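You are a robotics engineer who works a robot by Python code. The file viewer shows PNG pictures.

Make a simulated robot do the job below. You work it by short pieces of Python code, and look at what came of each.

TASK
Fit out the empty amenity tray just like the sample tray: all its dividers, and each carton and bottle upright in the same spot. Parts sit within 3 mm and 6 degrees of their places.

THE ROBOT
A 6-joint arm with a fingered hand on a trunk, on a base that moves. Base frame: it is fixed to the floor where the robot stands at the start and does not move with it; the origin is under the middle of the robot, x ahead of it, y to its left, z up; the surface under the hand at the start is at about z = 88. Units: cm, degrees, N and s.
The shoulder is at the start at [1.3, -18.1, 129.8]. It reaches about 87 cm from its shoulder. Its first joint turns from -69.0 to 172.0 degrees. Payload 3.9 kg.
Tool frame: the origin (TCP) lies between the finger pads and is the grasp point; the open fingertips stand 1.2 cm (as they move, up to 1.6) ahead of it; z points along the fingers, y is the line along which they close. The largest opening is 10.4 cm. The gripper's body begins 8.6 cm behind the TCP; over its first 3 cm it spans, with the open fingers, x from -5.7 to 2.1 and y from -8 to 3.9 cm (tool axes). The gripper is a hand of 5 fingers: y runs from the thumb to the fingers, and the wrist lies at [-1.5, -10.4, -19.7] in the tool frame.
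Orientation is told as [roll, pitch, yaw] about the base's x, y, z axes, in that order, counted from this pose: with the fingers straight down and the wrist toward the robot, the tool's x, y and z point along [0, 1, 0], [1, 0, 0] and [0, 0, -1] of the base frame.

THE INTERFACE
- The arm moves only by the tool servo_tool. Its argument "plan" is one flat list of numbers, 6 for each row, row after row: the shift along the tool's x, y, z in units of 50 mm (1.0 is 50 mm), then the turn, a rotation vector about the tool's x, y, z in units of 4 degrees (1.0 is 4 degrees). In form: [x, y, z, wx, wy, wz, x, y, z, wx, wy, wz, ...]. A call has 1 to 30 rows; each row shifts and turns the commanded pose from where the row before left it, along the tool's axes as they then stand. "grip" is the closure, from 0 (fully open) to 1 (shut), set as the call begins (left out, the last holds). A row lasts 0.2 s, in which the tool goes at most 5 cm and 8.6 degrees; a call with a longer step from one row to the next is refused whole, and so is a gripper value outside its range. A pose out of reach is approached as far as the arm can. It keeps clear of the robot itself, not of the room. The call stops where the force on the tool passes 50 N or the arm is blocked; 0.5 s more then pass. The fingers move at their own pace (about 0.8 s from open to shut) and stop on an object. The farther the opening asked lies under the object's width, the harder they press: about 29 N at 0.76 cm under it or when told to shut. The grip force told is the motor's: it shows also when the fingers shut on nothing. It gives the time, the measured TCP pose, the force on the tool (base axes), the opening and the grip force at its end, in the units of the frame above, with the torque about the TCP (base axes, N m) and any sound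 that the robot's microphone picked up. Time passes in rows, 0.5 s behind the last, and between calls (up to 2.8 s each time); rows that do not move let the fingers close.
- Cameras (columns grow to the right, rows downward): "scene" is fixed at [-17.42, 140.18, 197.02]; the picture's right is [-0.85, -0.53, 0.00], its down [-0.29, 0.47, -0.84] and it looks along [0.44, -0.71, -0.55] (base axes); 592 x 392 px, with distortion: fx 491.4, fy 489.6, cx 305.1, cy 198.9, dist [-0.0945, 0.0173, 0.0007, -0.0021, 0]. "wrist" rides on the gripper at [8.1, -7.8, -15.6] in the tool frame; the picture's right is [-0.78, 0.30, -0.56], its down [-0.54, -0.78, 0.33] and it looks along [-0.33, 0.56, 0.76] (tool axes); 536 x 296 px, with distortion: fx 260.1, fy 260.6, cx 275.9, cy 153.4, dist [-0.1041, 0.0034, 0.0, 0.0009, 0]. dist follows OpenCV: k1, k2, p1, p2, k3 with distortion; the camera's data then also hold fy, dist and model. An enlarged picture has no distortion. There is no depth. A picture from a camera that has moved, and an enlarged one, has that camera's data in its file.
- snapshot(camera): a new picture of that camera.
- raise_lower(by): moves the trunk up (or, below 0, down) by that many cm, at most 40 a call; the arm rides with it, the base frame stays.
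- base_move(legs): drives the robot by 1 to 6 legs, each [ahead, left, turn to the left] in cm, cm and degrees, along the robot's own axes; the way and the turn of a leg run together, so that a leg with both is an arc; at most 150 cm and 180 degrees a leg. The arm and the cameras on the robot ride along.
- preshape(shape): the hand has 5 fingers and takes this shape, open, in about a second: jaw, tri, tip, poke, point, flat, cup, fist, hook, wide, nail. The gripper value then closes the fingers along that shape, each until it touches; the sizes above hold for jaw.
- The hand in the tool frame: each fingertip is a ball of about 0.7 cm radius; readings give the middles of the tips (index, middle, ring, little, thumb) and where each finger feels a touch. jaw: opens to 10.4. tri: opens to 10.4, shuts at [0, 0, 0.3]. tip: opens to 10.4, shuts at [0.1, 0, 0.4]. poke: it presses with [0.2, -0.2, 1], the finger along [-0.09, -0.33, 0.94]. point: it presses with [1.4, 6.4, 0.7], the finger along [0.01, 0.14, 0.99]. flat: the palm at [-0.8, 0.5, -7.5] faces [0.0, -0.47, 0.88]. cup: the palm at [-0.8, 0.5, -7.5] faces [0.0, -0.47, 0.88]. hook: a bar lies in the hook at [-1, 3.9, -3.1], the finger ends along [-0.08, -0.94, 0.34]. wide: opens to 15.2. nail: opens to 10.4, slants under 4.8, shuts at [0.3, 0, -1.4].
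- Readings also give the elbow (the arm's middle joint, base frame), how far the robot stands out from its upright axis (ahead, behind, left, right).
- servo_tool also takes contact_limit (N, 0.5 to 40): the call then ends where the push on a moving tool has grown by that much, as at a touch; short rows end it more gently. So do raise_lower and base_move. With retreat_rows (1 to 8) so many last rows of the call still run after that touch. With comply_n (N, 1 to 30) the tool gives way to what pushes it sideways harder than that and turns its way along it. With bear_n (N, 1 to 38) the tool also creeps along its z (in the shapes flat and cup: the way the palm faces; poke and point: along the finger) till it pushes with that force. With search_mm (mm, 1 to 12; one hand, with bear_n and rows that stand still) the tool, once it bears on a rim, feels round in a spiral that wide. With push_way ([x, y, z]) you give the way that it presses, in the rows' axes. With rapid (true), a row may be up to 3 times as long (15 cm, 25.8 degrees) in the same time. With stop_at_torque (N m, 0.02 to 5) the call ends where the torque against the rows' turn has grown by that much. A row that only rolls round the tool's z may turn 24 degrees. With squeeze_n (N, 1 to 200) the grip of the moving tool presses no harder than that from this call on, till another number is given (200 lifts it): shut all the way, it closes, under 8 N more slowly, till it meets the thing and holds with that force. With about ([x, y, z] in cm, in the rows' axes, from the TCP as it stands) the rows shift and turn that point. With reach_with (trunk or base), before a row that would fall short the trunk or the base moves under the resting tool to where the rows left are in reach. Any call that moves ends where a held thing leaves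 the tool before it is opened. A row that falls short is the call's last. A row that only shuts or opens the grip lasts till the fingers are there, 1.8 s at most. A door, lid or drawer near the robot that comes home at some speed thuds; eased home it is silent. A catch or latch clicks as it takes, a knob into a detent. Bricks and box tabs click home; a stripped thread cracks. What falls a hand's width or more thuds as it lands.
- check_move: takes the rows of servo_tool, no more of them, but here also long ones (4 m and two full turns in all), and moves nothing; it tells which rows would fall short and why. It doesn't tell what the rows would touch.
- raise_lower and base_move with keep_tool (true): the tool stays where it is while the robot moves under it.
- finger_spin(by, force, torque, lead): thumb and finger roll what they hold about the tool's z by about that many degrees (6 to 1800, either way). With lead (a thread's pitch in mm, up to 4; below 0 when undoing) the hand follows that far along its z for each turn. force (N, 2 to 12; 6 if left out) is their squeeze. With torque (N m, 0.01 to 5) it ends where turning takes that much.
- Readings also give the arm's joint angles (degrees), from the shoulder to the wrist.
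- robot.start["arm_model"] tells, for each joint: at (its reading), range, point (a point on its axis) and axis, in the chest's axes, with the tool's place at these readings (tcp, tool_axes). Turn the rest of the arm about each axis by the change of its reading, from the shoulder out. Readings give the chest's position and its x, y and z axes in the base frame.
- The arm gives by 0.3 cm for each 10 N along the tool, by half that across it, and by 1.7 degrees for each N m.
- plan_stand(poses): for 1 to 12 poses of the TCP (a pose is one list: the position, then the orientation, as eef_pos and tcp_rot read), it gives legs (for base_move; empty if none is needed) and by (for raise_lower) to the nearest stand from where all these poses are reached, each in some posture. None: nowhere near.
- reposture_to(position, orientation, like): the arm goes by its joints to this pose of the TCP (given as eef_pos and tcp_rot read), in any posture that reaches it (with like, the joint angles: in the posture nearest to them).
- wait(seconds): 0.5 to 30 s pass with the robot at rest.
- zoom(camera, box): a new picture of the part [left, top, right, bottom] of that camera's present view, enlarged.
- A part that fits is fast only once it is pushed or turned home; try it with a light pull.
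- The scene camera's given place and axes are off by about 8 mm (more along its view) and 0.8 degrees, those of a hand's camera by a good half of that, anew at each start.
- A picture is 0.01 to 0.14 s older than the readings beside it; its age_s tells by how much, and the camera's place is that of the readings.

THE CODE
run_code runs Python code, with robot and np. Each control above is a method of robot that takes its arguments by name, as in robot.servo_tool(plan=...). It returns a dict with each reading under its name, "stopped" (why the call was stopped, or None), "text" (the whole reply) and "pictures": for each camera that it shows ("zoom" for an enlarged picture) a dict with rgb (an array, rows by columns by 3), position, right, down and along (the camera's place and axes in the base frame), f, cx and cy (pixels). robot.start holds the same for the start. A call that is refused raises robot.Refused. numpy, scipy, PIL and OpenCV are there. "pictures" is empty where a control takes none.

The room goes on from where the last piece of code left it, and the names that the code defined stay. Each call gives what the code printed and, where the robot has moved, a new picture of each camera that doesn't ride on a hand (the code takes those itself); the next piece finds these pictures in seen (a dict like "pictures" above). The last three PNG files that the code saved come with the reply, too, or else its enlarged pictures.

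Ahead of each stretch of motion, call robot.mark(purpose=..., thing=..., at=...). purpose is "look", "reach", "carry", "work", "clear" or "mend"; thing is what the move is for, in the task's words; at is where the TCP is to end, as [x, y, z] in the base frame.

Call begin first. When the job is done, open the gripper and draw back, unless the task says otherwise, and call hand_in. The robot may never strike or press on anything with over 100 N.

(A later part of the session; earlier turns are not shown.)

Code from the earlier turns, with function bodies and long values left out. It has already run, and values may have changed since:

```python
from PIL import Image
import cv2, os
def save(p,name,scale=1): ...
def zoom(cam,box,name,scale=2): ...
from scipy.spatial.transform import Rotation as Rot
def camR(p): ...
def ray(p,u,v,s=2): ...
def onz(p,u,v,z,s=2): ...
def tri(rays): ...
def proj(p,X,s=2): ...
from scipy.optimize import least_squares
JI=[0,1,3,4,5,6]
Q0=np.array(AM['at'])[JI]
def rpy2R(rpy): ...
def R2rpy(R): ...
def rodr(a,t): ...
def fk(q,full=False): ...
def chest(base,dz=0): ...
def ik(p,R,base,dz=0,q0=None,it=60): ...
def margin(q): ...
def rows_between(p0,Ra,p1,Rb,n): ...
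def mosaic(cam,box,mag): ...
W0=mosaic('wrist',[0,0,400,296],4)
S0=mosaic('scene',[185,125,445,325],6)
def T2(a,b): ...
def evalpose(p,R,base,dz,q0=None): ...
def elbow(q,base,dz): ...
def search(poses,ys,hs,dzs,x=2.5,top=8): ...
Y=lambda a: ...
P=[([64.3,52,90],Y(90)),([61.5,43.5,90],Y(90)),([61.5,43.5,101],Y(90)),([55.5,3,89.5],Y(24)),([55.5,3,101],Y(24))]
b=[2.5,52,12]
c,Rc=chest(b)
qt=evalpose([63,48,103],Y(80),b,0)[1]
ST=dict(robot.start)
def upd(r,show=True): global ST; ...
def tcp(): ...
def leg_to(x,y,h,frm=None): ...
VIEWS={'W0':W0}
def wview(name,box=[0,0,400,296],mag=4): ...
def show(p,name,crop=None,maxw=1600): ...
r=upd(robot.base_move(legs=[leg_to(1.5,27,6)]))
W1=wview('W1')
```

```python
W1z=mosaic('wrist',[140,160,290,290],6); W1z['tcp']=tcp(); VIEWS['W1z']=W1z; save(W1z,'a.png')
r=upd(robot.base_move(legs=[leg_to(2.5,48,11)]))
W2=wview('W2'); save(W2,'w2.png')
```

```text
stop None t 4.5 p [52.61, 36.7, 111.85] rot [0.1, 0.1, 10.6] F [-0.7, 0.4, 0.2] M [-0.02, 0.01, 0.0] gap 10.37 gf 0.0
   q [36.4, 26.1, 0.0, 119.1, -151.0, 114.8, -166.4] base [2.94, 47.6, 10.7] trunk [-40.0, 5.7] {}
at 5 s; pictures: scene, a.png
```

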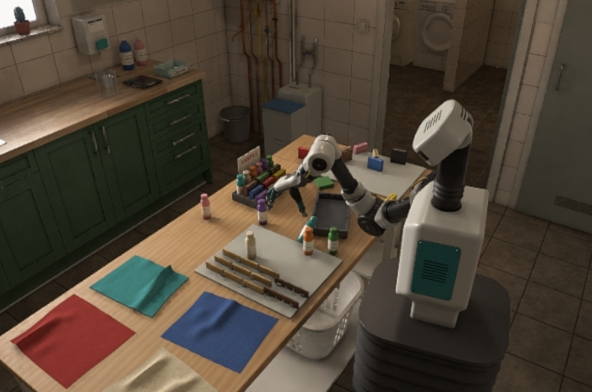

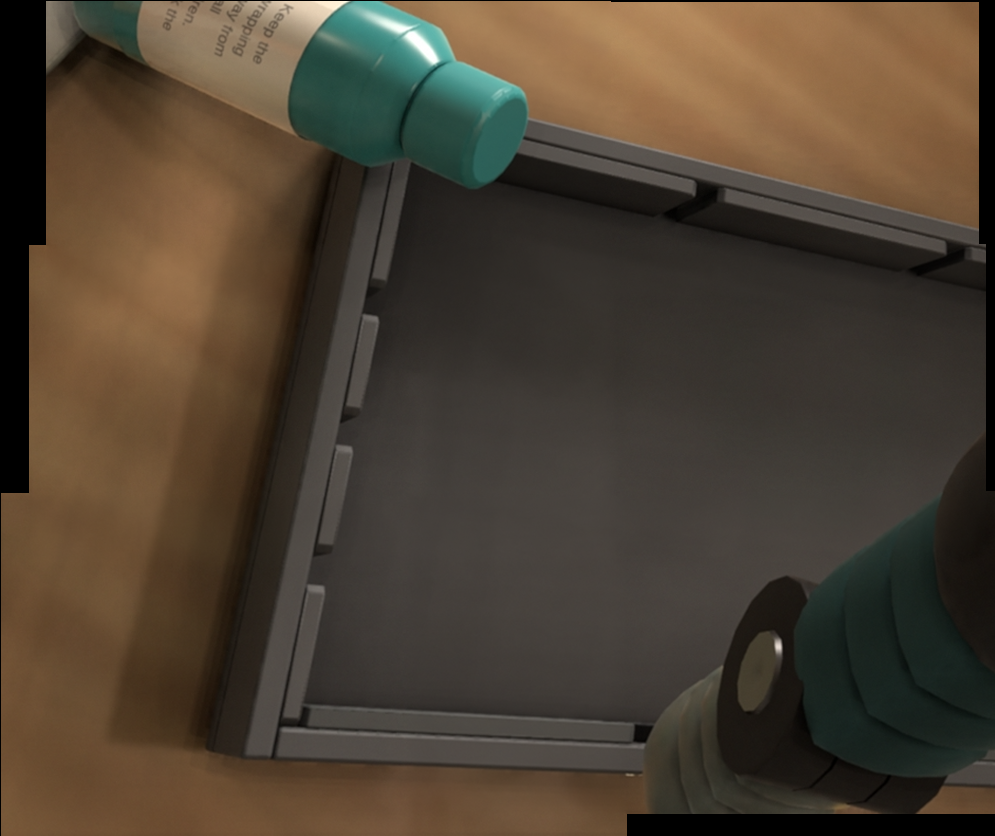

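View /workdir/runs/start0/w2.png

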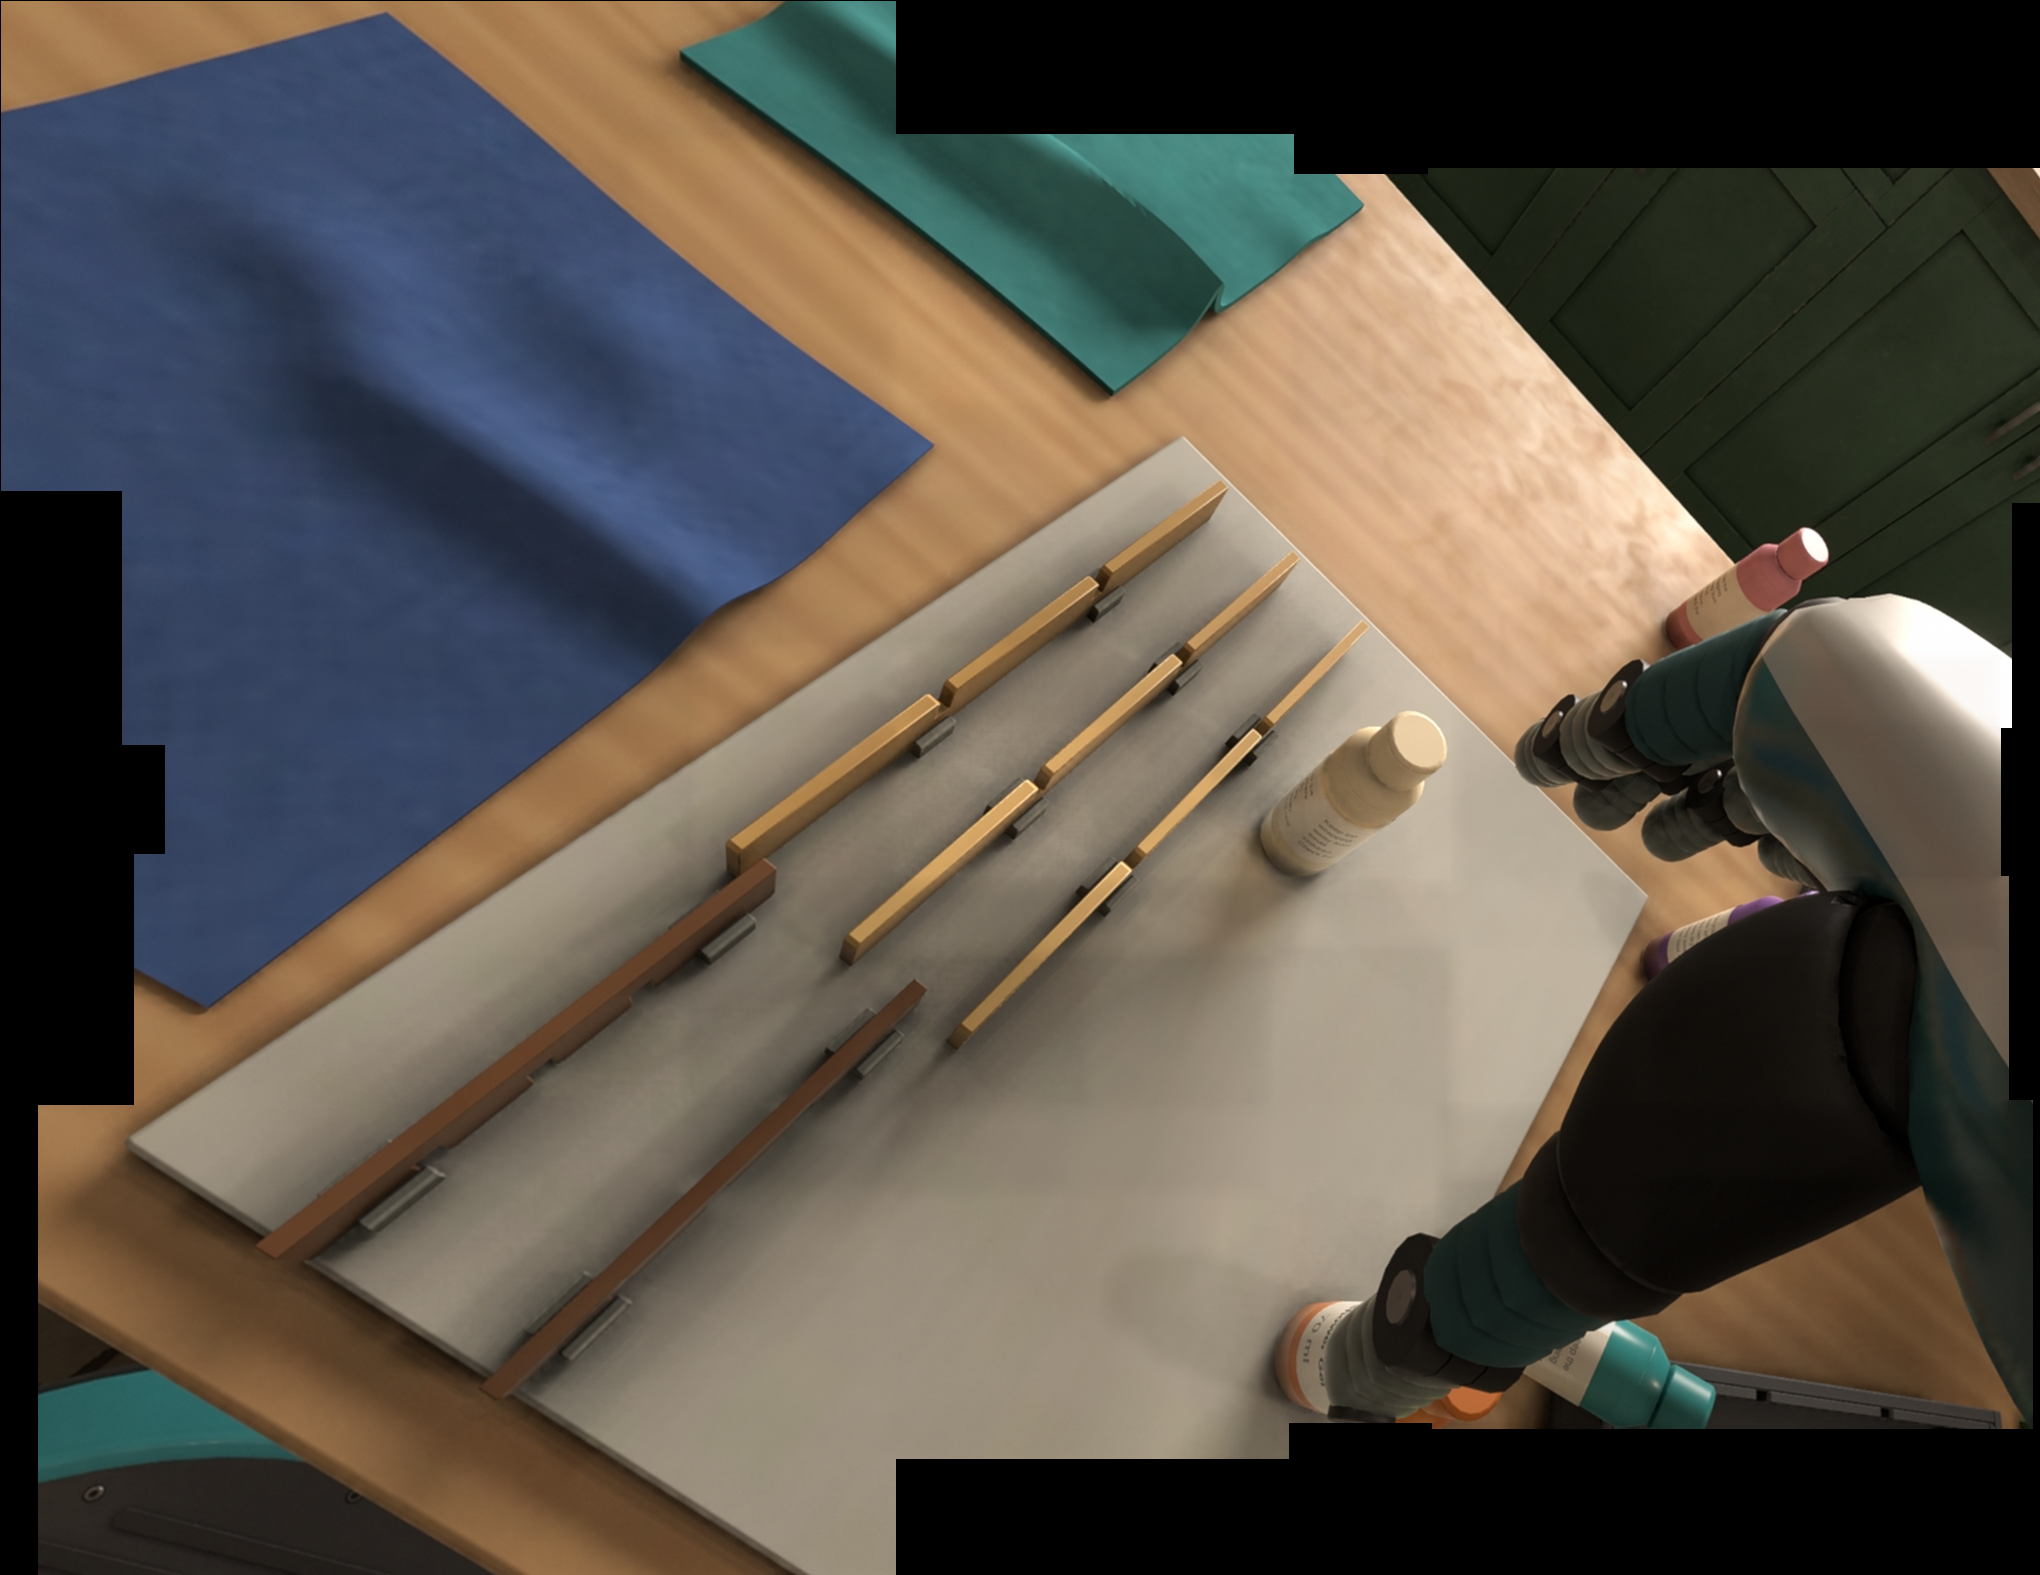

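```python
S2=mosaic('scene',[185,125,445,325],6); VIEWS['S0']=S0; VIEWS['S2']=S2
OBS={
'tBR':{'S0':(803,409),'W0':(1060,494),'W2':(2000,1412)},
'tFR':{'S0':(1012,425),'W0':(1011,831),'W1':(1693,1378)},
'tFL':{'S0':(985,643),'W1':(1058,1354),'W1z':(245,757)},
'tFLb':{'S0':(982,689),'W1':(1036,1348),'W1z':(207,749)},
'mFR':{'S0':(418,602),'W1':(1293,519),'W2':(1648,897)},
'mNR':{'S0':(958,821),'W1':(518,1306)},
'mNL':{'S0':(640,1169),'W2':(128,1138)},
'mFL':{'S0':(63,886),'W2':(1183,437)},
'cream':{'S0':(398,657),'W1':(820,156),'W2':(1419,741)},
'purple':{'S0':(469,461),'W1':(1423,468)},
'orange':{'S0':(750,633),'W1':(788,759)},
'green':{'S0':(902,630),'W1':(789,1131)},
'pink':{'S0':(123,428),'W2':(1814,545)},
'sg1':{'S0':(324,207),'W1':(1835,358)},'sg2':{'S0':(455,132),'W1':(2005,551)},
'sBL':{'S0':(290,416),'W1':(1594,441)},'sFR':{'S0':(672,317),'W0':(1322,388)},
'bl1':{'S0':(573,1180),'W2':(207,1008)},'bl2':{'S0':(122,1011),'W2':(934,446)},'tc':{'S0':(29,929),'W2':(1363,206)},
'gA':{'S0':(781,329),'W0':(1348,555)},'gB':{'S0':(817,377),'W0':(1220,575)},'gC':{'S0':(904,357),'W0':(1287,713)},'gD':{'S0':(868,314),'W0':(1408,679)},
'y1':{'S0':(1203,462),'W0':(733,1249)},'y2':{'S0':(1224,472),'W0':(668,1325)},'y3':{'S0':(1285,423),'W0':(928,1455)},'y4':{'S0':(1262,415),'W0':(976,1379)},
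'cmN':{'S0':(1286,459),'W0':(1015,1448)},
'C1far':{'S0':(548,920),'W1':(156,386),'W2':(922,986)},
'C1near':{'S0':(749,1011),'W2':(490,1394)},'C2near':{'S0':(689,1076),'W2':(266,1252)},'C2far':{'S0':(486,982),'W2':(771,864)},
}
CAL={'wrist':np.zeros(6),'scene':np.zeros(6)}; VD={}
def orth(R):
    u,s,v=np.linalg.svd(R); return u@v
def fix(p,cal=None,vd=None):
    cal=CAL[p['cam']] if cal is None else cal
    R=orth(camR(p)); pos=np.array(p['position'],float)+R@cal[:3]; R=R@Rot.from_rotvec(np.radians(cal[3:6])).as_matrix()
    if vd is not None: pos=pos+vd[:3]; R=Rot.from_rotvec(np.radians(vd[3:])).as_matrix()@R
    q=dict(p); q.update(position=pos,right=R[:,0],down=R[:,1],along=R[:,2]); return q
def V(n): return fix(VIEWS[n],vd=VD.get(n.rstrip('z')))
def ba(OBS,sp=0.05,sr=0.08):
    names=list(OBS); wv=sorted({v.rstrip('z') for o in OBS.values() for v in o if v[0]=='W'})
    X0=np.array([tri([ray(V(v),*uv,1) for v,uv in OBS[n].items()])[0] for n in names])
    def unpack(x): return x[:6],x[6:12],{v:x[12+6*i:18+6*i] for i,v in enumerate(wv)},x[12+6*len(wv):].reshape(-1,3)
    allv={v for o in OBS.values() for v in o}
    def res(x):
        cw,cs,vd,X=unpack(x); P={v:fix(VIEWS[v],cw if v[0]=='W' else cs,vd.get(v.rstrip('z'))) for v in allv}
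        r=[(proj(P[v],X[i],1)[0]-uv)/1.2 for i,n in enumerate(names) for v,uv in OBS[n].items()]
        return np.concatenate(r+[cw/[.3,.3,.4,.3,.3,.3],cs/[.6,.6,1.,.6,.6,.6]]+[vd[v]/([sp]*3+[sr]*3) for v in wv])
    s=least_squares(res,np.r_[CAL['wrist'],CAL['scene'],np.zeros(6*len(wv)),X0.ravel()],loss='soft_l1')
    cw,cs,vd,X=unpack(s.x); CAL['wrist']=cw;CAL['scene']=cs;VD.update(vd)
    sd=np.sqrt(np.diag(np.linalg.inv(s.jac.T@s.jac)))
    print('wrist',cw,sd[:6],'\nscene',cs,sd[6:12]); [print(v,vd[v]) for v in wv]
    for i,n in enumerate(names): print(n,X[i],{v:round(float(np.linalg.norm(proj(V(v),X[i],1)[0]-uv)),1) for v,uv in OBS[n].items()})
    return dict(zip(names,X))
PX=ba(OBS)
save(S2,'b.png')
```

```text
wrist [-0.02  0.01  0.1   0.13 -0.3   0.42] [0.29 0.29 0.4  0.22 0.25 0.15] 
scene [ 0.11 -0.14 -0.74  0.3   0.2   0.09] [0.42 0.48 0.58 0.19 0.16 0.23]
W0 [-0.01 -0.   -0.   -0.01  0.02 -0.01]
W1 [ 0.02  0.02  0.04  0.06 -0.07  0.03]
W2 [-0.01 -0.01 -0.04 -0.02  0.03 -0.02]
tBR [66.33 -5.67 91.72] {'S0': 0.2, 'W0': 0.1, 'W2': 0.3}
tFR [ 53.41 -11.22  91.79] {'S0': 0.9, 'W0': 0.4, 'W1': 0.1}
tFL [43.41 11.87 92.12] {'S0': 0.1, 'W1': 0.3, 'W1z': 0.2}
tFLb [43.42 11.85 88.65] {'S0': 0.4, 'W1': 2.8, 'W1z': 0.9}
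mFR [77.5  22.86 88.95] {'S0': 0.7, 'W1': 0.1, 'W2': 0.6}
mNR [38.75 23.85 88.97] {'S0': 0.0, 'W1': 0.0}
mNL [39.65 55.64 89.17] {'S0': 1.2, 'W2': 0.4}
mFL [78.27 54.6  88.92] {'S0': 0.5, 'W2': 0.4}
cream [66.22 38.94 99.31] {'S0': 1.3, 'W1': 1.0, 'W2': 1.1}
purple [75.27 19.77 98.57] {'S0': 0.3, 'W1': 0.2}
orange [50.75 26.87 99.44] {'S0': 0.5, 'W1': 0.2}
green [44.17 21.25 98.68] {'S0': 0.2, 'W1': 0.1}
pink [95.77 28.17 98.67] {'S0': 0.4, 'W2': 0.3}
sg1 [ 95.42   7.72 104.81] {'S0': 3.4, 'W1': 1.0}
sg2 [ 94.71  -5.98 104.94] {'S0': 0.6, 'W1': 0.4}
sBL [95.18 13.28 91.84] {'S0': 0.8, 'W1': 0.6}
sFR [ 80.38 -11.23  91.88] {'S0': 0.8, 'W0': 0.5}
bl1 [42.37 57.34 88.41] {'S0': 0.9, 'W2': 0.4}
bl2 [69.23 60.   88.39] {'S0': 1.1, 'W2': 0.8}
tc [ 79.65  53.18 103.22] {'S0': 272.0, 'W2': 1.1}
gA [ 74.4  -16.39  90.07] {'S0': 0.3, 'W0': 0.2}
gB [ 68.96 -12.15  90.03] {'S0': 0.0, 'W0': 0.0}
gC [ 64.86 -17.5   90.1 ] {'S0': 2.0, 'W0': 0.9}
gD [ 70.25 -21.62  90.07] {'S0': 0.9, 'W0': 0.5}
y1 [ 39.66 -11.55  93.3 ] {'S0': 1.8, 'W0': 0.4}
y2 [ 37.77 -11.32  93.31] {'S0': 6.6, 'W0': 0.4}
y3 [ 37.03 -18.21  93.57] {'S0': 1.6, 'W0': 0.3}
y4 [ 38.89 -18.41  93.48] {'S0': 3.8, 'W0': 0.4}
cmN [ 37.61 -21.27  88.85] {'S0': 0.0, 'W0': 0.0}
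C1far [52.03 45.38 91.73] {'S0': 0.2, 'W1': 0.7, 'W2': 0.7}
C1near [39.34 45.73 91.81] {'S0': 0.1, 'W2': 0.0}
C2near [39.48 51.22 91.81] {'S0': 0.3, 'W2': 0.1}
C2far [52.2  50.89 91.62] {'S0': 1.3, 'W2': 0.6}
at 5 s; pictures: b.png
```

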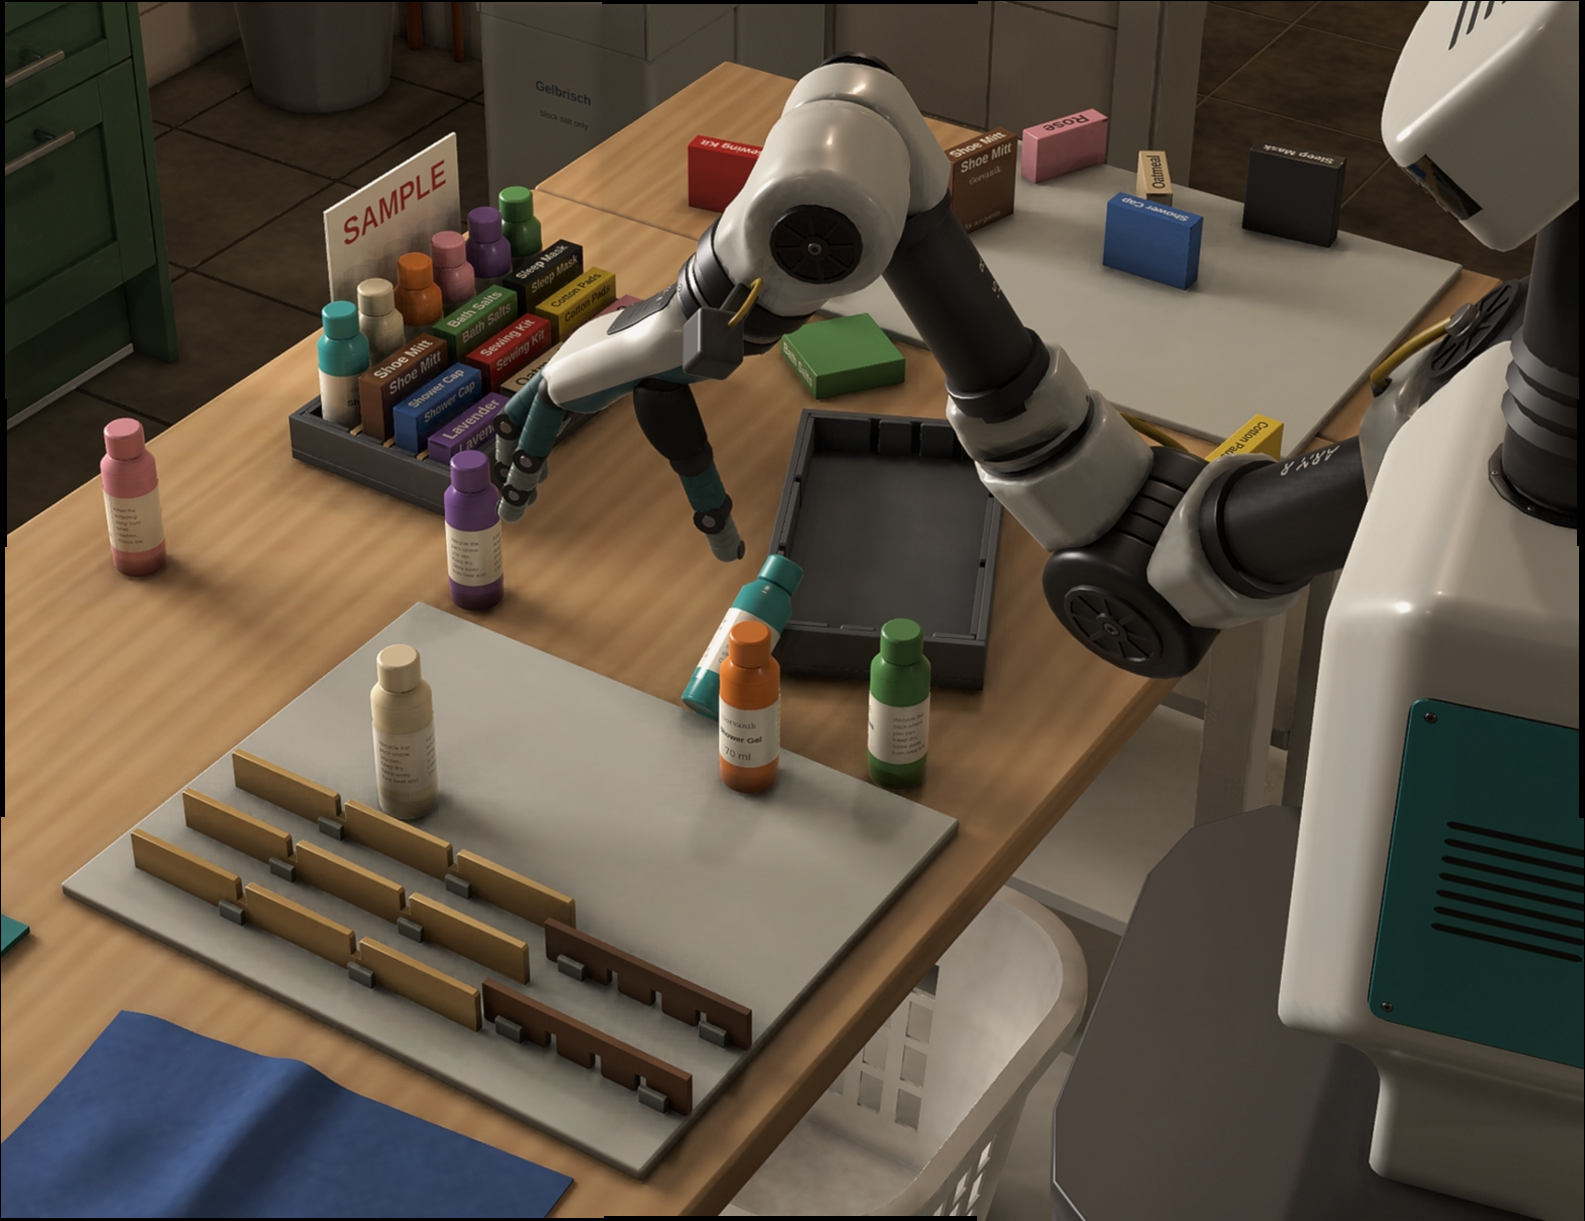

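```python
OBS['tc']={'S0':(29,929),'W2':(1113,391)}
for k in('y2','y4','sg1'): OBS.pop(k)
r=upd(robot.raise_lower(by=4))
b=ST['robot x, y, heading']
tgt=[62.5,50,109]; m,q=evalpose(tgt,Y(60),b,4); print(m,q)
like=[float(x) for x in (q[0],q[1],0,q[2],q[3],q[4],q[5])]
try:
    r=upd(robot.reposture_to(position=tgt,orientation=[0,0,60],like=like)); print(r['text'])
except robot.Refused as e: print('refused',e)
```

```text
stop None t 5.7 p [52.59, 36.54, 115.69] rot [0.1, 0.1, 10.6] F [-0.2, 1.1, 1.0] M [-0.03, -0.01, -0.02] gap 10.37 gf 0.0
   q [36.1, 25.8, 0.0, 118.7, -151.4, 114.7, -166.7] base [2.94, 47.59, 10.7] trunk [-44.0, 1.7] {}
11.815955200449366 [  45.43   -8.77   85.89   19.51 -103.18  -35.13]
stop None t 13.9 p [62.45, 49.93, 109.08] rot [0.0, 0.0, 60.1] F [-1.8, -0.1, -0.1] M [-0.01, -0.03, 0.0] gap 10.36 gf 0.2
   q [45.8, -9.2, 0.0, 86.2, 19.1, -103.7, -35.3] base [2.94, 47.59, 10.7] trunk [-44.0, 1.7] {}
clock: 13.9
eef_pos: [62.45, 49.93, 109.08]
tcp_rot: [0.0, 0.0, 60.1]
contact_force: [-1.8, -0.1, -0.1]
moment: [-0.01, -0.03, 0.0]
finger_gap: 10.36
grasp_force: 0.2
shape: jaw
fingertips: [[0.6, 5.87, 0.31], [-1.13, 5.87, 0.35], [-2.76, 5.88, 0.04], [-4.26, 5.64, -1.94], [-0.03, -5.91, 0.16]]
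joint angles: [45.8, -9.2, 0.0, 86.2, 19.1, -103.7, -35.3]
elbow: [31.23, 40.23, 112.96]
trunk travel left (down, up): [-44.0, 1.7]
robot x, y, heading: [2.94, 47.59, 10.7]
stands out: [66.9, 30.4, 28.4, 28.4]
chest position: [0.34, 47.12, 133.61]
chest axes: [[0.983, 0.1836, -0.003], [-0.1836, 0.983, 0.0015], [0.0032, -0.001, 1.0]]
at 14 s; pictures: scene
```

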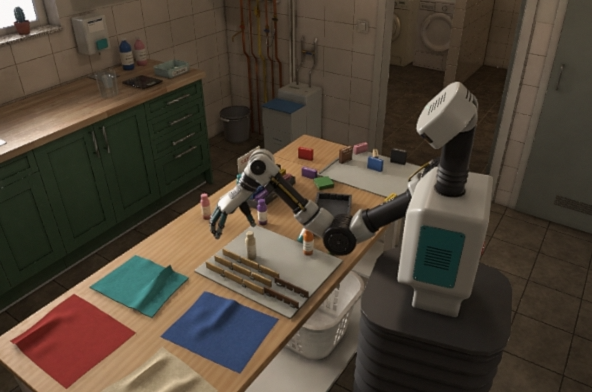

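```python
r=upd(robot.preshape(shape='tri')); print(r['fingertips'])
W3=wview('W3'); save(W3,'w3.png')
zz=zoom('scene',[195,150,315,260],'a.png')
```

```text
stop None t 14.8 p [62.45, 49.93, 109.07] rot [0.0, 0.0, 60.1] F [-0.6, 0.3, -0.1] M [0.02, 0.02, -0.02] gap 10.21 gf 0.1
   q [45.8, -9.2, 0.0, 86.2, 19.1, -103.7, -35.3] base [2.94, 47.59, 10.7] trunk [-44.0, 1.7] {}
[[0.78, 5.72, 0.26], [-0.89, 5.88, 0.37], [-2.53, -0.71, -4.89], [-3.73, -0.95, -5.76], [-0.03, -5.91, 0.16]]
at 15 s; pictures: scene, a.png
```

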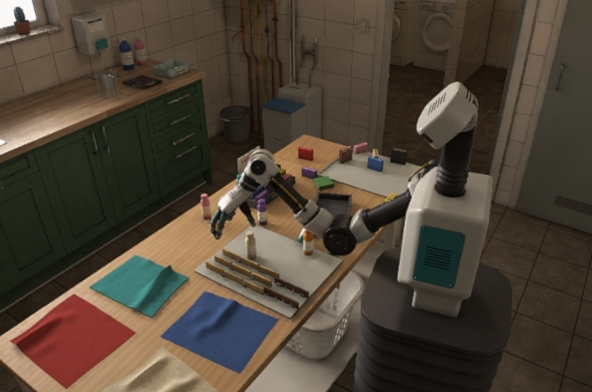

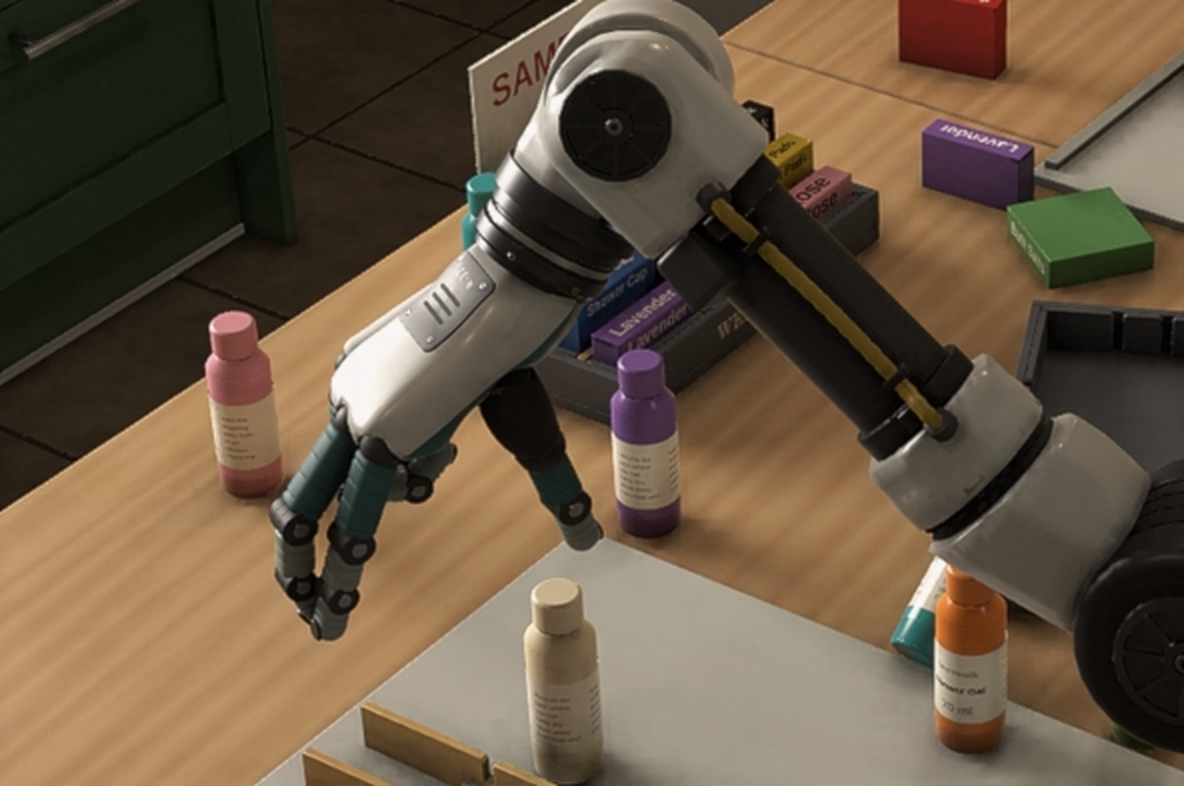

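View /workdir/runs/start0/w3.png

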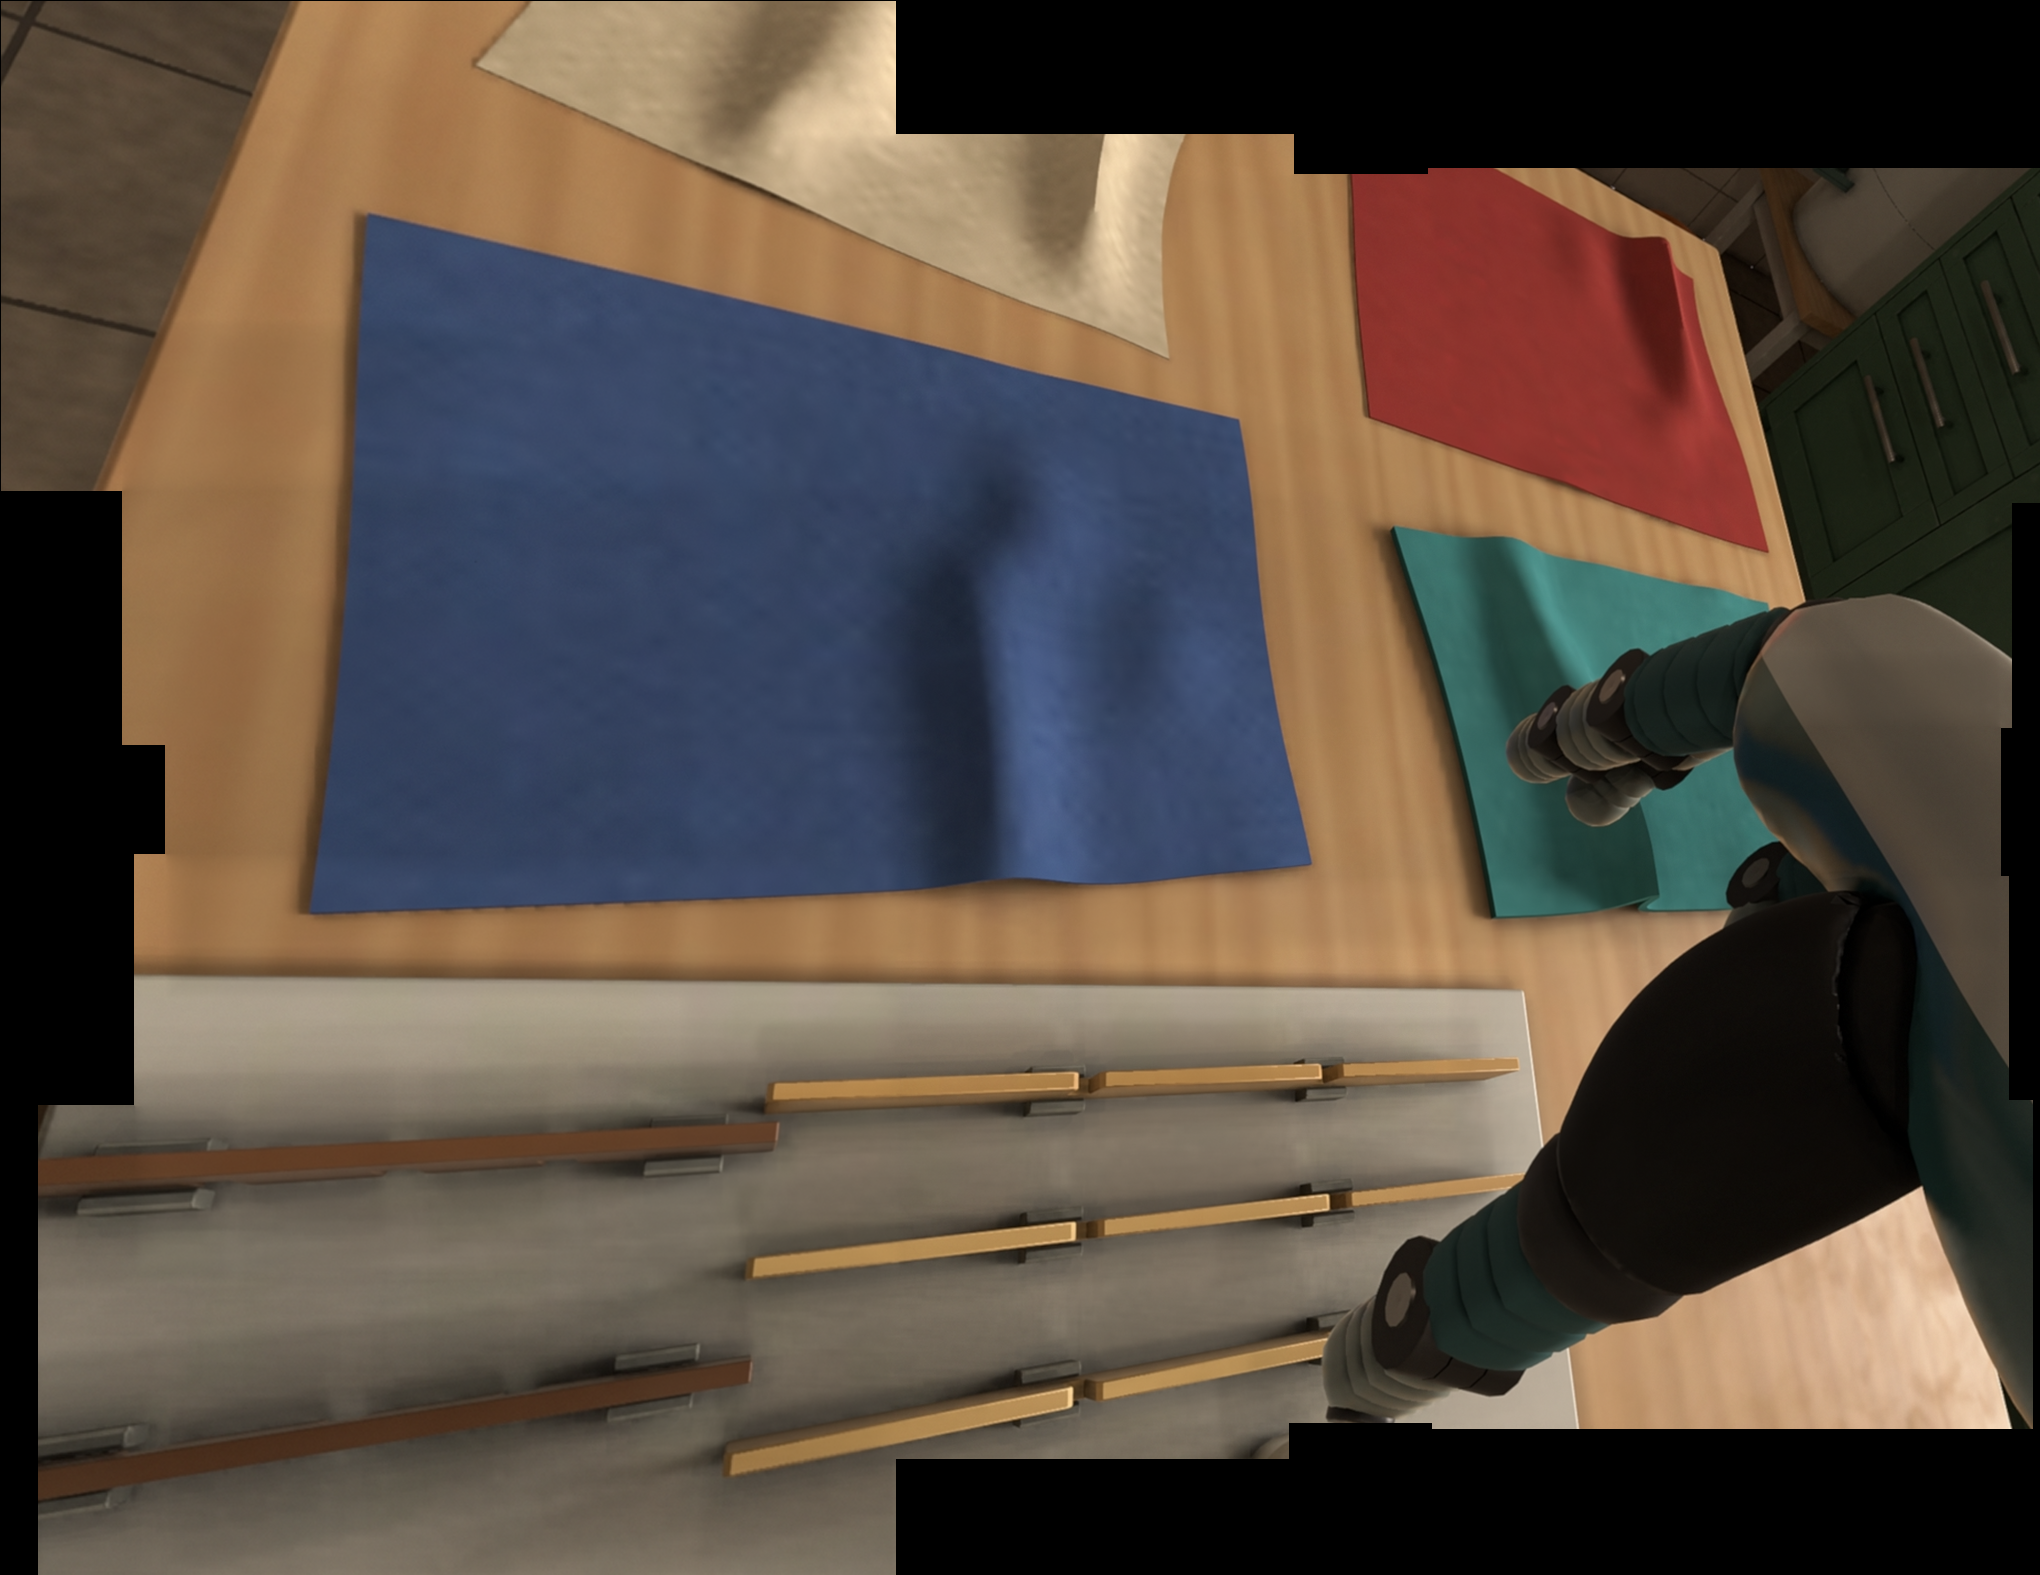

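```python
OBS['bl1']['W3']=(311,912);OBS['bl2']['W3']=(1311,864);OBS['bl3']={'W2':(387,13),'W3':(1239,420)};OBS['tc']['W3']=(1494,917);OBS['tc2']={'W2':(681,52),'W3':(1395,527)};OBS['mFL']['W3']=(1523,992)
for k in('C1far','C2far','C1near','C2near'): OBS.pop(k)
OBS.update({'L3n':{'W2':(735,847),'W3':(773,1092),'S0':(478,993)},'L3f':{'W2':(1222,484),'W3':(1518,1063),'S0':(136,832)},
'L2n':{'W2':(852,940),'W3':(753,1269),'S0':(526,946),'W1':(55,322)},'L2f':{'W2':(1295,555),'S0':(187,790),'W1':(800,75)},
'L1n':{'W2':(963,1028),'W3':(731,1466),'S0':(571,903),'W1':(228,443)},'L1f':{'W2':(1364,624),'S0':(237,753),'W1':(894,161)},
'L3a':{'W3':(1074,1081),'W2':(933,700)},'L3b':{'W3':(1105,1079),'W2':(953,687)},'L3c':{'W3':(1320,1072),'W2':(1092,580)},'L3d':{'W3':(1343,1070),'W2':(1108,571)},
'L2a':{'W3':(1071,1231),'W2':(1031,786)},'L2b':{'W3':(1103,1227),'W2':(1048,772)},'L2c':{'W3':(1327,1202),'W2':(1176,659)},'L2d':{'W3':(1352,1199),'W2':(1191,647)},
'C1f':{'W3':(750,1369),'W2':(921,985),'S0':(548,921)},'C2f':{'W3':(778,1134),'W2':(770,863),'S0':(486,982)},
'C1n':{'S0':(749,1011),'W2':(490,1394)},'C2n':{'S0':(689,1076),'W2':(266,1252)}})
PX=ba(OBS)
def overlay(p,name,pts=(),segs=(),crop=None,k=1,col=(255,0,0),gain=1):
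    im=p['rgb']
    if crop is None: crop=(0,0,im.shape[1],im.shape[0])
    im=cv2.resize(im[crop[1]:crop[3],crop[0]:crop[2]],None,fx=k,fy=k,interpolation=cv2.INTER_CUBIC)
    if gain!=1: im=(255*(im/255.)**(1/gain)).astype(np.uint8)
    im=np.ascontiguousarray(im)
    f=lambda X:tuple(int(round(c*16)) for c in ((proj(p,np.array(X,float),1)[0]-crop[:2]+0.5)*k-0.5))
    for s in segs: cv2.line(im,f(s[0]),f(s[1]),s[2] if len(s)>2 else col,1,cv2.LINE_AA,4)
    for X in pts:
        r=16*3
        if len(X)==4: r=int(16*k*p['f']*X[3]/np.linalg.norm(np.array(X[:3])-p['position']))
        cv2.circle(im,f(X[:3]),r,col,1,cv2.LINE_AA,4)
    Image.fromarray(im).save(name)
p,R=tcp(); tips=[np.r_[p+R@np.array(t),0.7] for t in ST['fingertips']]
overlay(V('W3'),'a.png',tips,crop=(1200,600,1900,1450),k=1.5,gain=1.4)
```

```text
wrist [-0.02  0.02  0.08  0.14 -0.37  0.4 ] [0.2  0.16 0.29 0.15 0.17 0.12] 
scene [ 0.12 -0.11 -0.91  0.29  0.2   0.06] [0.36 0.42 0.5  0.15 0.13 0.17]
W0 [-0.   -0.01  0.   -0.01  0.02 -0.01]
W1 [ 0.01  0.03  0.04  0.06 -0.04  0.08]
W2 [-0.01 -0.02 -0.02  0.    0.03 -0.03]
W3 [ 0.   -0.   -0.02 -0.   -0.01 -0.03]
tBR [66.3  -5.62 91.7 ] {'S0': 0.4, 'W0': 0.1, 'W2': 0.4}
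tFR [ 53.39 -11.19  91.75] {'S0': 1.1, 'W0': 0.3, 'W1': 0.2}
tFL [43.35 11.89 92.09] {'S0': 0.3, 'W1': 0.4, 'W1z': 0.2}
tFLb [43.35 11.87 88.61] {'S0': 0.6, 'W1': 2.8, 'W1z': 0.9}
mFR [77.42 22.93 88.95] {'S0': 1.0, 'W1': 0.6, 'W2': 0.7}
mNR [38.66 23.89 88.94] {'S0': 0.4, 'W1': 0.2}
mNL [39.58 55.69 89.12] {'S0': 0.9, 'W2': 0.3}
mFL [78.28 54.66 88.86] {'S0': 1.0, 'W2': 0.4, 'W3': 0.3}
cream [66.15 38.99 99.32] {'S0': 0.9, 'W1': 2.0, 'W2': 1.3}
purple [75.21 19.85 98.54] {'S0': 0.6, 'W1': 0.4}
orange [50.68 26.92 99.41] {'S0': 0.8, 'W1': 0.3}
green [44.11 21.28 98.65] {'S0': 0.1, 'W1': 0.0}
pink [95.79 28.2  98.61] {'S0': 0.3, 'W2': 0.3}
sg2 [ 94.64  -5.86 104.91] {'S0': 0.1, 'W1': 0.1}
sBL [95.11 13.38 91.81] {'S0': 0.3, 'W1': 0.2}
sFR [ 80.34 -11.17  91.86] {'S0': 0.8, 'W0': 0.5}
bl1 [42.3  57.4  88.38] {'S0': 1.2, 'W2': 0.3, 'W3': 0.4}
bl2 [69.19 60.07 88.35] {'S0': 1.1, 'W2': 0.6, 'W3': 0.6}
tc [77.6  58.06 88.58] {'S0': 0.4, 'W2': 0.8, 'W3': 1.3}
gA [ 74.35 -16.34  90.06] {'S0': 0.3, 'W0': 0.2}
gB [ 68.91 -12.1   90.01] {'S0': 0.0, 'W0': 0.0}
gC [ 64.82 -17.45  90.08] {'S0': 1.9, 'W0': 0.9}
gD [ 70.21 -21.57  90.06] {'S0': 0.9, 'W0': 0.5}
y1 [ 39.61 -11.52  93.28] {'S0': 1.7, 'W0': 0.4}
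y3 [ 36.99 -18.2   93.55] {'S0': 1.7, 'W0': 0.4}
cmN [ 37.56 -21.26  88.82] {'S0': 0.2, 'W0': 0.1}
bl3 [67.39 81.1  88.48] {'W2': 0.0, 'W3': 0.1}
tc2 [75.   77.43 88.5 ] {'W2': 0.2, 'W3': 0.3}
L3n [51.95 51.93 91.65] {'W2': 0.7, 'W3': 0.9, 'S0': 1.3}
L3f [75.47 51.37 91.59] {'W2': 0.7, 'W3': 1.2, 'S0': 0.5}
L2n [51.85 47.74 91.69] {'W2': 2.0, 'W3': 0.9, 'S0': 1.0, 'W1': 0.3}
L2f [75.38 47.15 91.61] {'W2': 0.7, 'S0': 0.3, 'W1': 0.3}
L1n [51.77 43.57 91.62] {'W2': 3.1, 'W3': 1.8, 'S0': 0.9, 'W1': 0.7}
L1f [75.27 42.99 91.55] {'W2': 0.1, 'S0': 1.1, 'W1': 0.8}
L3a [59.3  51.71 91.8 ] {'W3': 0.4, 'W2': 0.4}
L3b [60.3  51.74 91.41] {'W3': 0.9, 'W2': 1.0}
L3c [67.17 51.53 91.78] {'W3': 0.8, 'W2': 1.0}
L3d [68.33 51.58 91.23] {'W3': 0.2, 'W2': 0.2}
L2a [59.24 47.57 91.63] {'W3': 0.5, 'W2': 0.6}
L2b [60.19 47.56 91.3 ] {'W3': 0.3, 'W2': 0.3}
L2c [67.17 47.37 91.56] {'W3': 0.1, 'W2': 0.1}
L2d [68.14 47.35 91.43] {'W3': 0.2, 'W2': 0.3}
C1f [51.98 45.48 91.63] {'W3': 1.2, 'W2': 1.3, 'S0': 0.5}
C2f [52.15 50.92 91.57] {'W3': 1.4, 'W2': 2.3, 'S0': 0.9}
C1n [39.27 45.76 91.75] {'S0': 0.4, 'W2': 0.2}
C2n [39.42 51.26 91.76] {'S0': 0.5, 'W2': 0.2}
at 15 s; pictures: a.png
```

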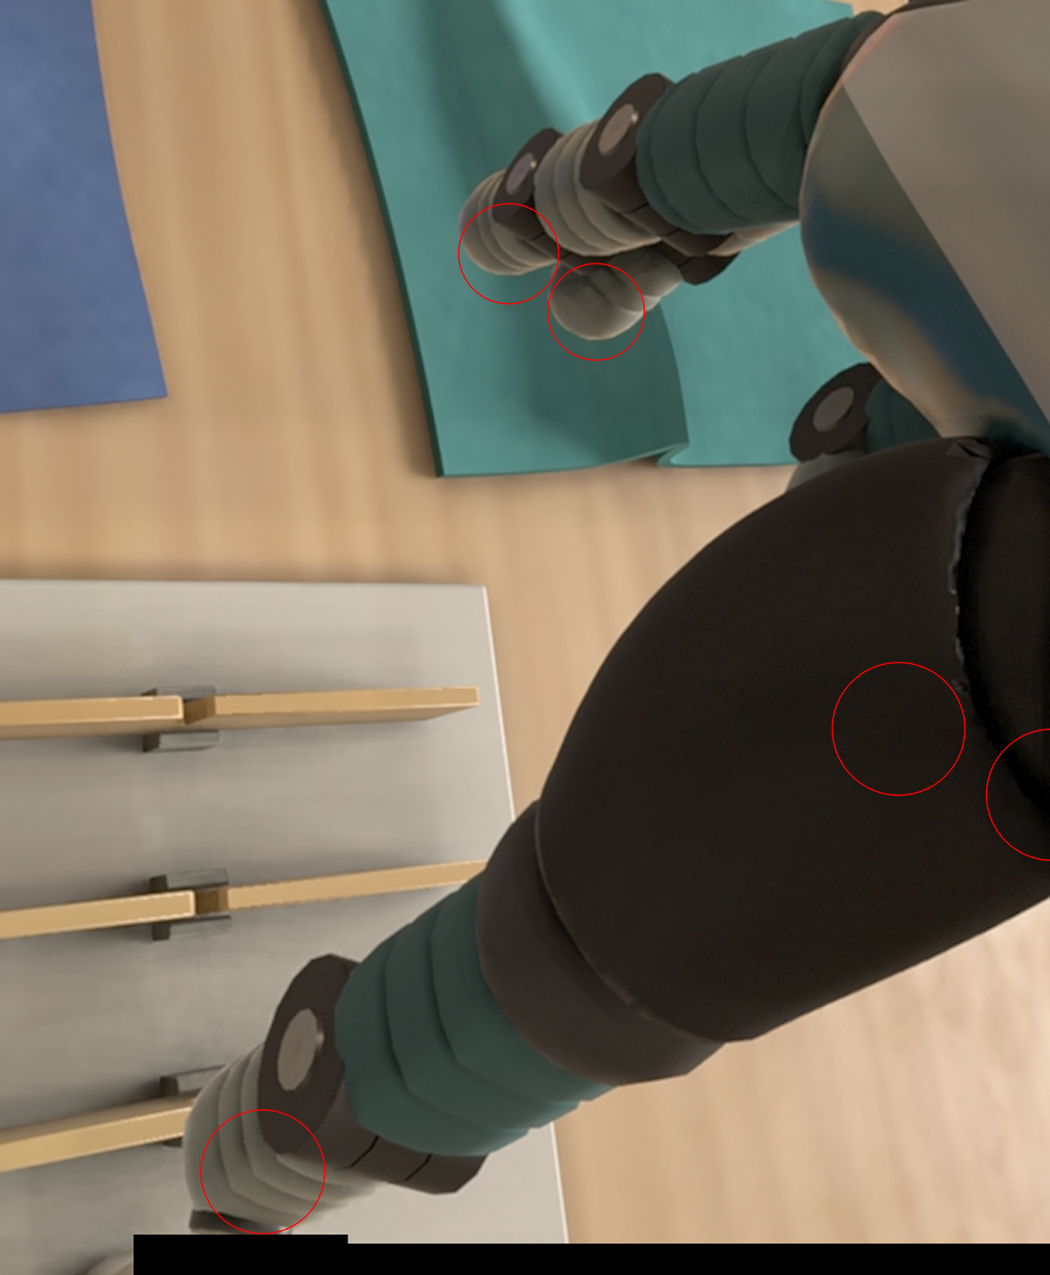

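```python
from scipy.spatial.transform import Slerp
def qnow(): return np.array(ST['joint angles'])[JI]
def dznow(): return 5.7-ST['trunk travel left (down, up)'][1]
def traj(wps,start=None,sm=0.4):
    p,R=tcp() if start is None else start
    P=[p];Rs=[R];T=[0]
    for w in wps:
        v=w[2] if len(w)>2 else 18; om=w[3] if len(w)>3 else 38
        a=np.degrees(np.linalg.norm(Rot.from_matrix(Rs[-1].T@w[1]).as_rotvec()))
        T.append(T[-1]+max(np.linalg.norm(np.array(w[0])-P[-1])/v,a/om,0.02)); P.append(np.array(w[0],float)); Rs.append(w[1])
    T=np.array(T);P=np.array(P); n=max(1,int(np.ceil((T[-1]+sm)/0.2-1e-6))); T*= (n*0.2-sm)/T[-1] if n*0.2>sm+1e-6 else 1
    sl=Slerp(T,Rot.from_matrix(Rs)); out=[]
    for i in range(1,n+1):
        ts=np.clip(i*0.2-np.linspace(0,sm,9),0,T[-1])
        out.append((np.array([np.interp(ts,T,P[:,k]).mean() for k in range(3)]),sl(ts).mean().as_matrix()))
    out[-1]=(P[-1],Rs[-1]); return (p,R),out
def torows(start,out):
    p,R=start;rows=[]
    for p1,R1 in out:
        rows+=list(R.T@(p1-p)/5)+list(np.degrees(Rot.from_matrix(R.T@R1).as_rotvec())/4); p,R=p1,R1
    return [float(x) for x in rows]
def vet(out,base=None,dz=None,q=None,pr=True):
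    base=ST['robot x, y, heading'] if base is None else base; dz=dznow() if dz is None else dz; q=qnow() if q is None else q
    ms=[];el=[];dq=0
    for p,R in out:
        q1,e=ik(p,R,base,dz,q,40); dq=max(dq,np.abs(q1-q).max()); q=q1; ms.append(min(margin(q),q[2]-10) if e<0.1 else -99); el.append(elbow(q,base,dz))
    el=np.array(el)
    if pr: print(f'rows {len(out)} min margin {min(ms):.0f} at {int(np.argmin(ms))}, max dq {dq:.0f}, lowest elbow',el[el[:,2].argmin()],'end q',q.round(0))
    return min(ms),q,el
def move(wps,grip=None,sm=0.4,hold=0,dry=False,force=False,**kw):
    start,out=traj(wps,sm=sm); out=out+[out[-1]]*hold; m,q,el=vet(out); rows=torows(start,out)
    if dry:
        print(robot.check_move(plan=rows[:180])['text']); return out
    if m<1 and not force: raise RuntimeError('margin')
    for i in range(0,len(rows),180):
        a=dict(plan=rows[i:i+180],**kw)
        if grip is not None: a['grip']=float(grip)
        r=upd(robot.servo_tool(**a))
        if r['stopped']: break
    p,R=tcp(); print('   err',p-out[-1][0],np.degrees(Rot.from_matrix(R@out[-1][1].T).as_rotvec()))
    return r
Lc={k:(PX[k+'n']+PX[k+'f'])/2 for k in('L1','L2','L3')}; print(Lc)
robot.mark(purpose='reach',thing='long divider',at=[63.7,51.65,91.2])
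r=move([([63.7,51.65,95.5],Y(88.6))],grip=0.75)
print(r['fingertips'])
W4=wview('W4'); save(W4,'w4.png')
```

```text
{'L1': array([63.52, 43.28, 91.58]), 'L2': array([63.61, 47.45, 91.65]), 'L3': array([63.71, 51.65, 91.62])}
rows 6 min margin 12 at 0, max dq 9, lowest elbow [ 31.51  39.05 112.69] end q [ 50.  -5.  52.  32. -91. -70.]
stop None t 16.5 p [63.67, 51.72, 95.47] rot [0.0, 0.0, 88.5] F [-0.3, 0.4, 1.2] M [-0.02, -0.03, -0.03] gap 2.48 gf 0.1
   q [50.0, -5.9, 0.0, 53.3, 31.4, -91.4, -69.7] base [2.94, 47.59, 10.7] trunk [-44.0, 1.7] {}
   err [-0.03  0.07 -0.03] [ 0.   0.  -0.1]
[[0.8, 1.7, 0.41], [-0.89, 1.75, 0.21], [-2.53, -0.74, -5.62], [-3.61, -0.81, -6.23], [0.1, -1.64, 0.15]]
at 17 s; pictures: scene
```

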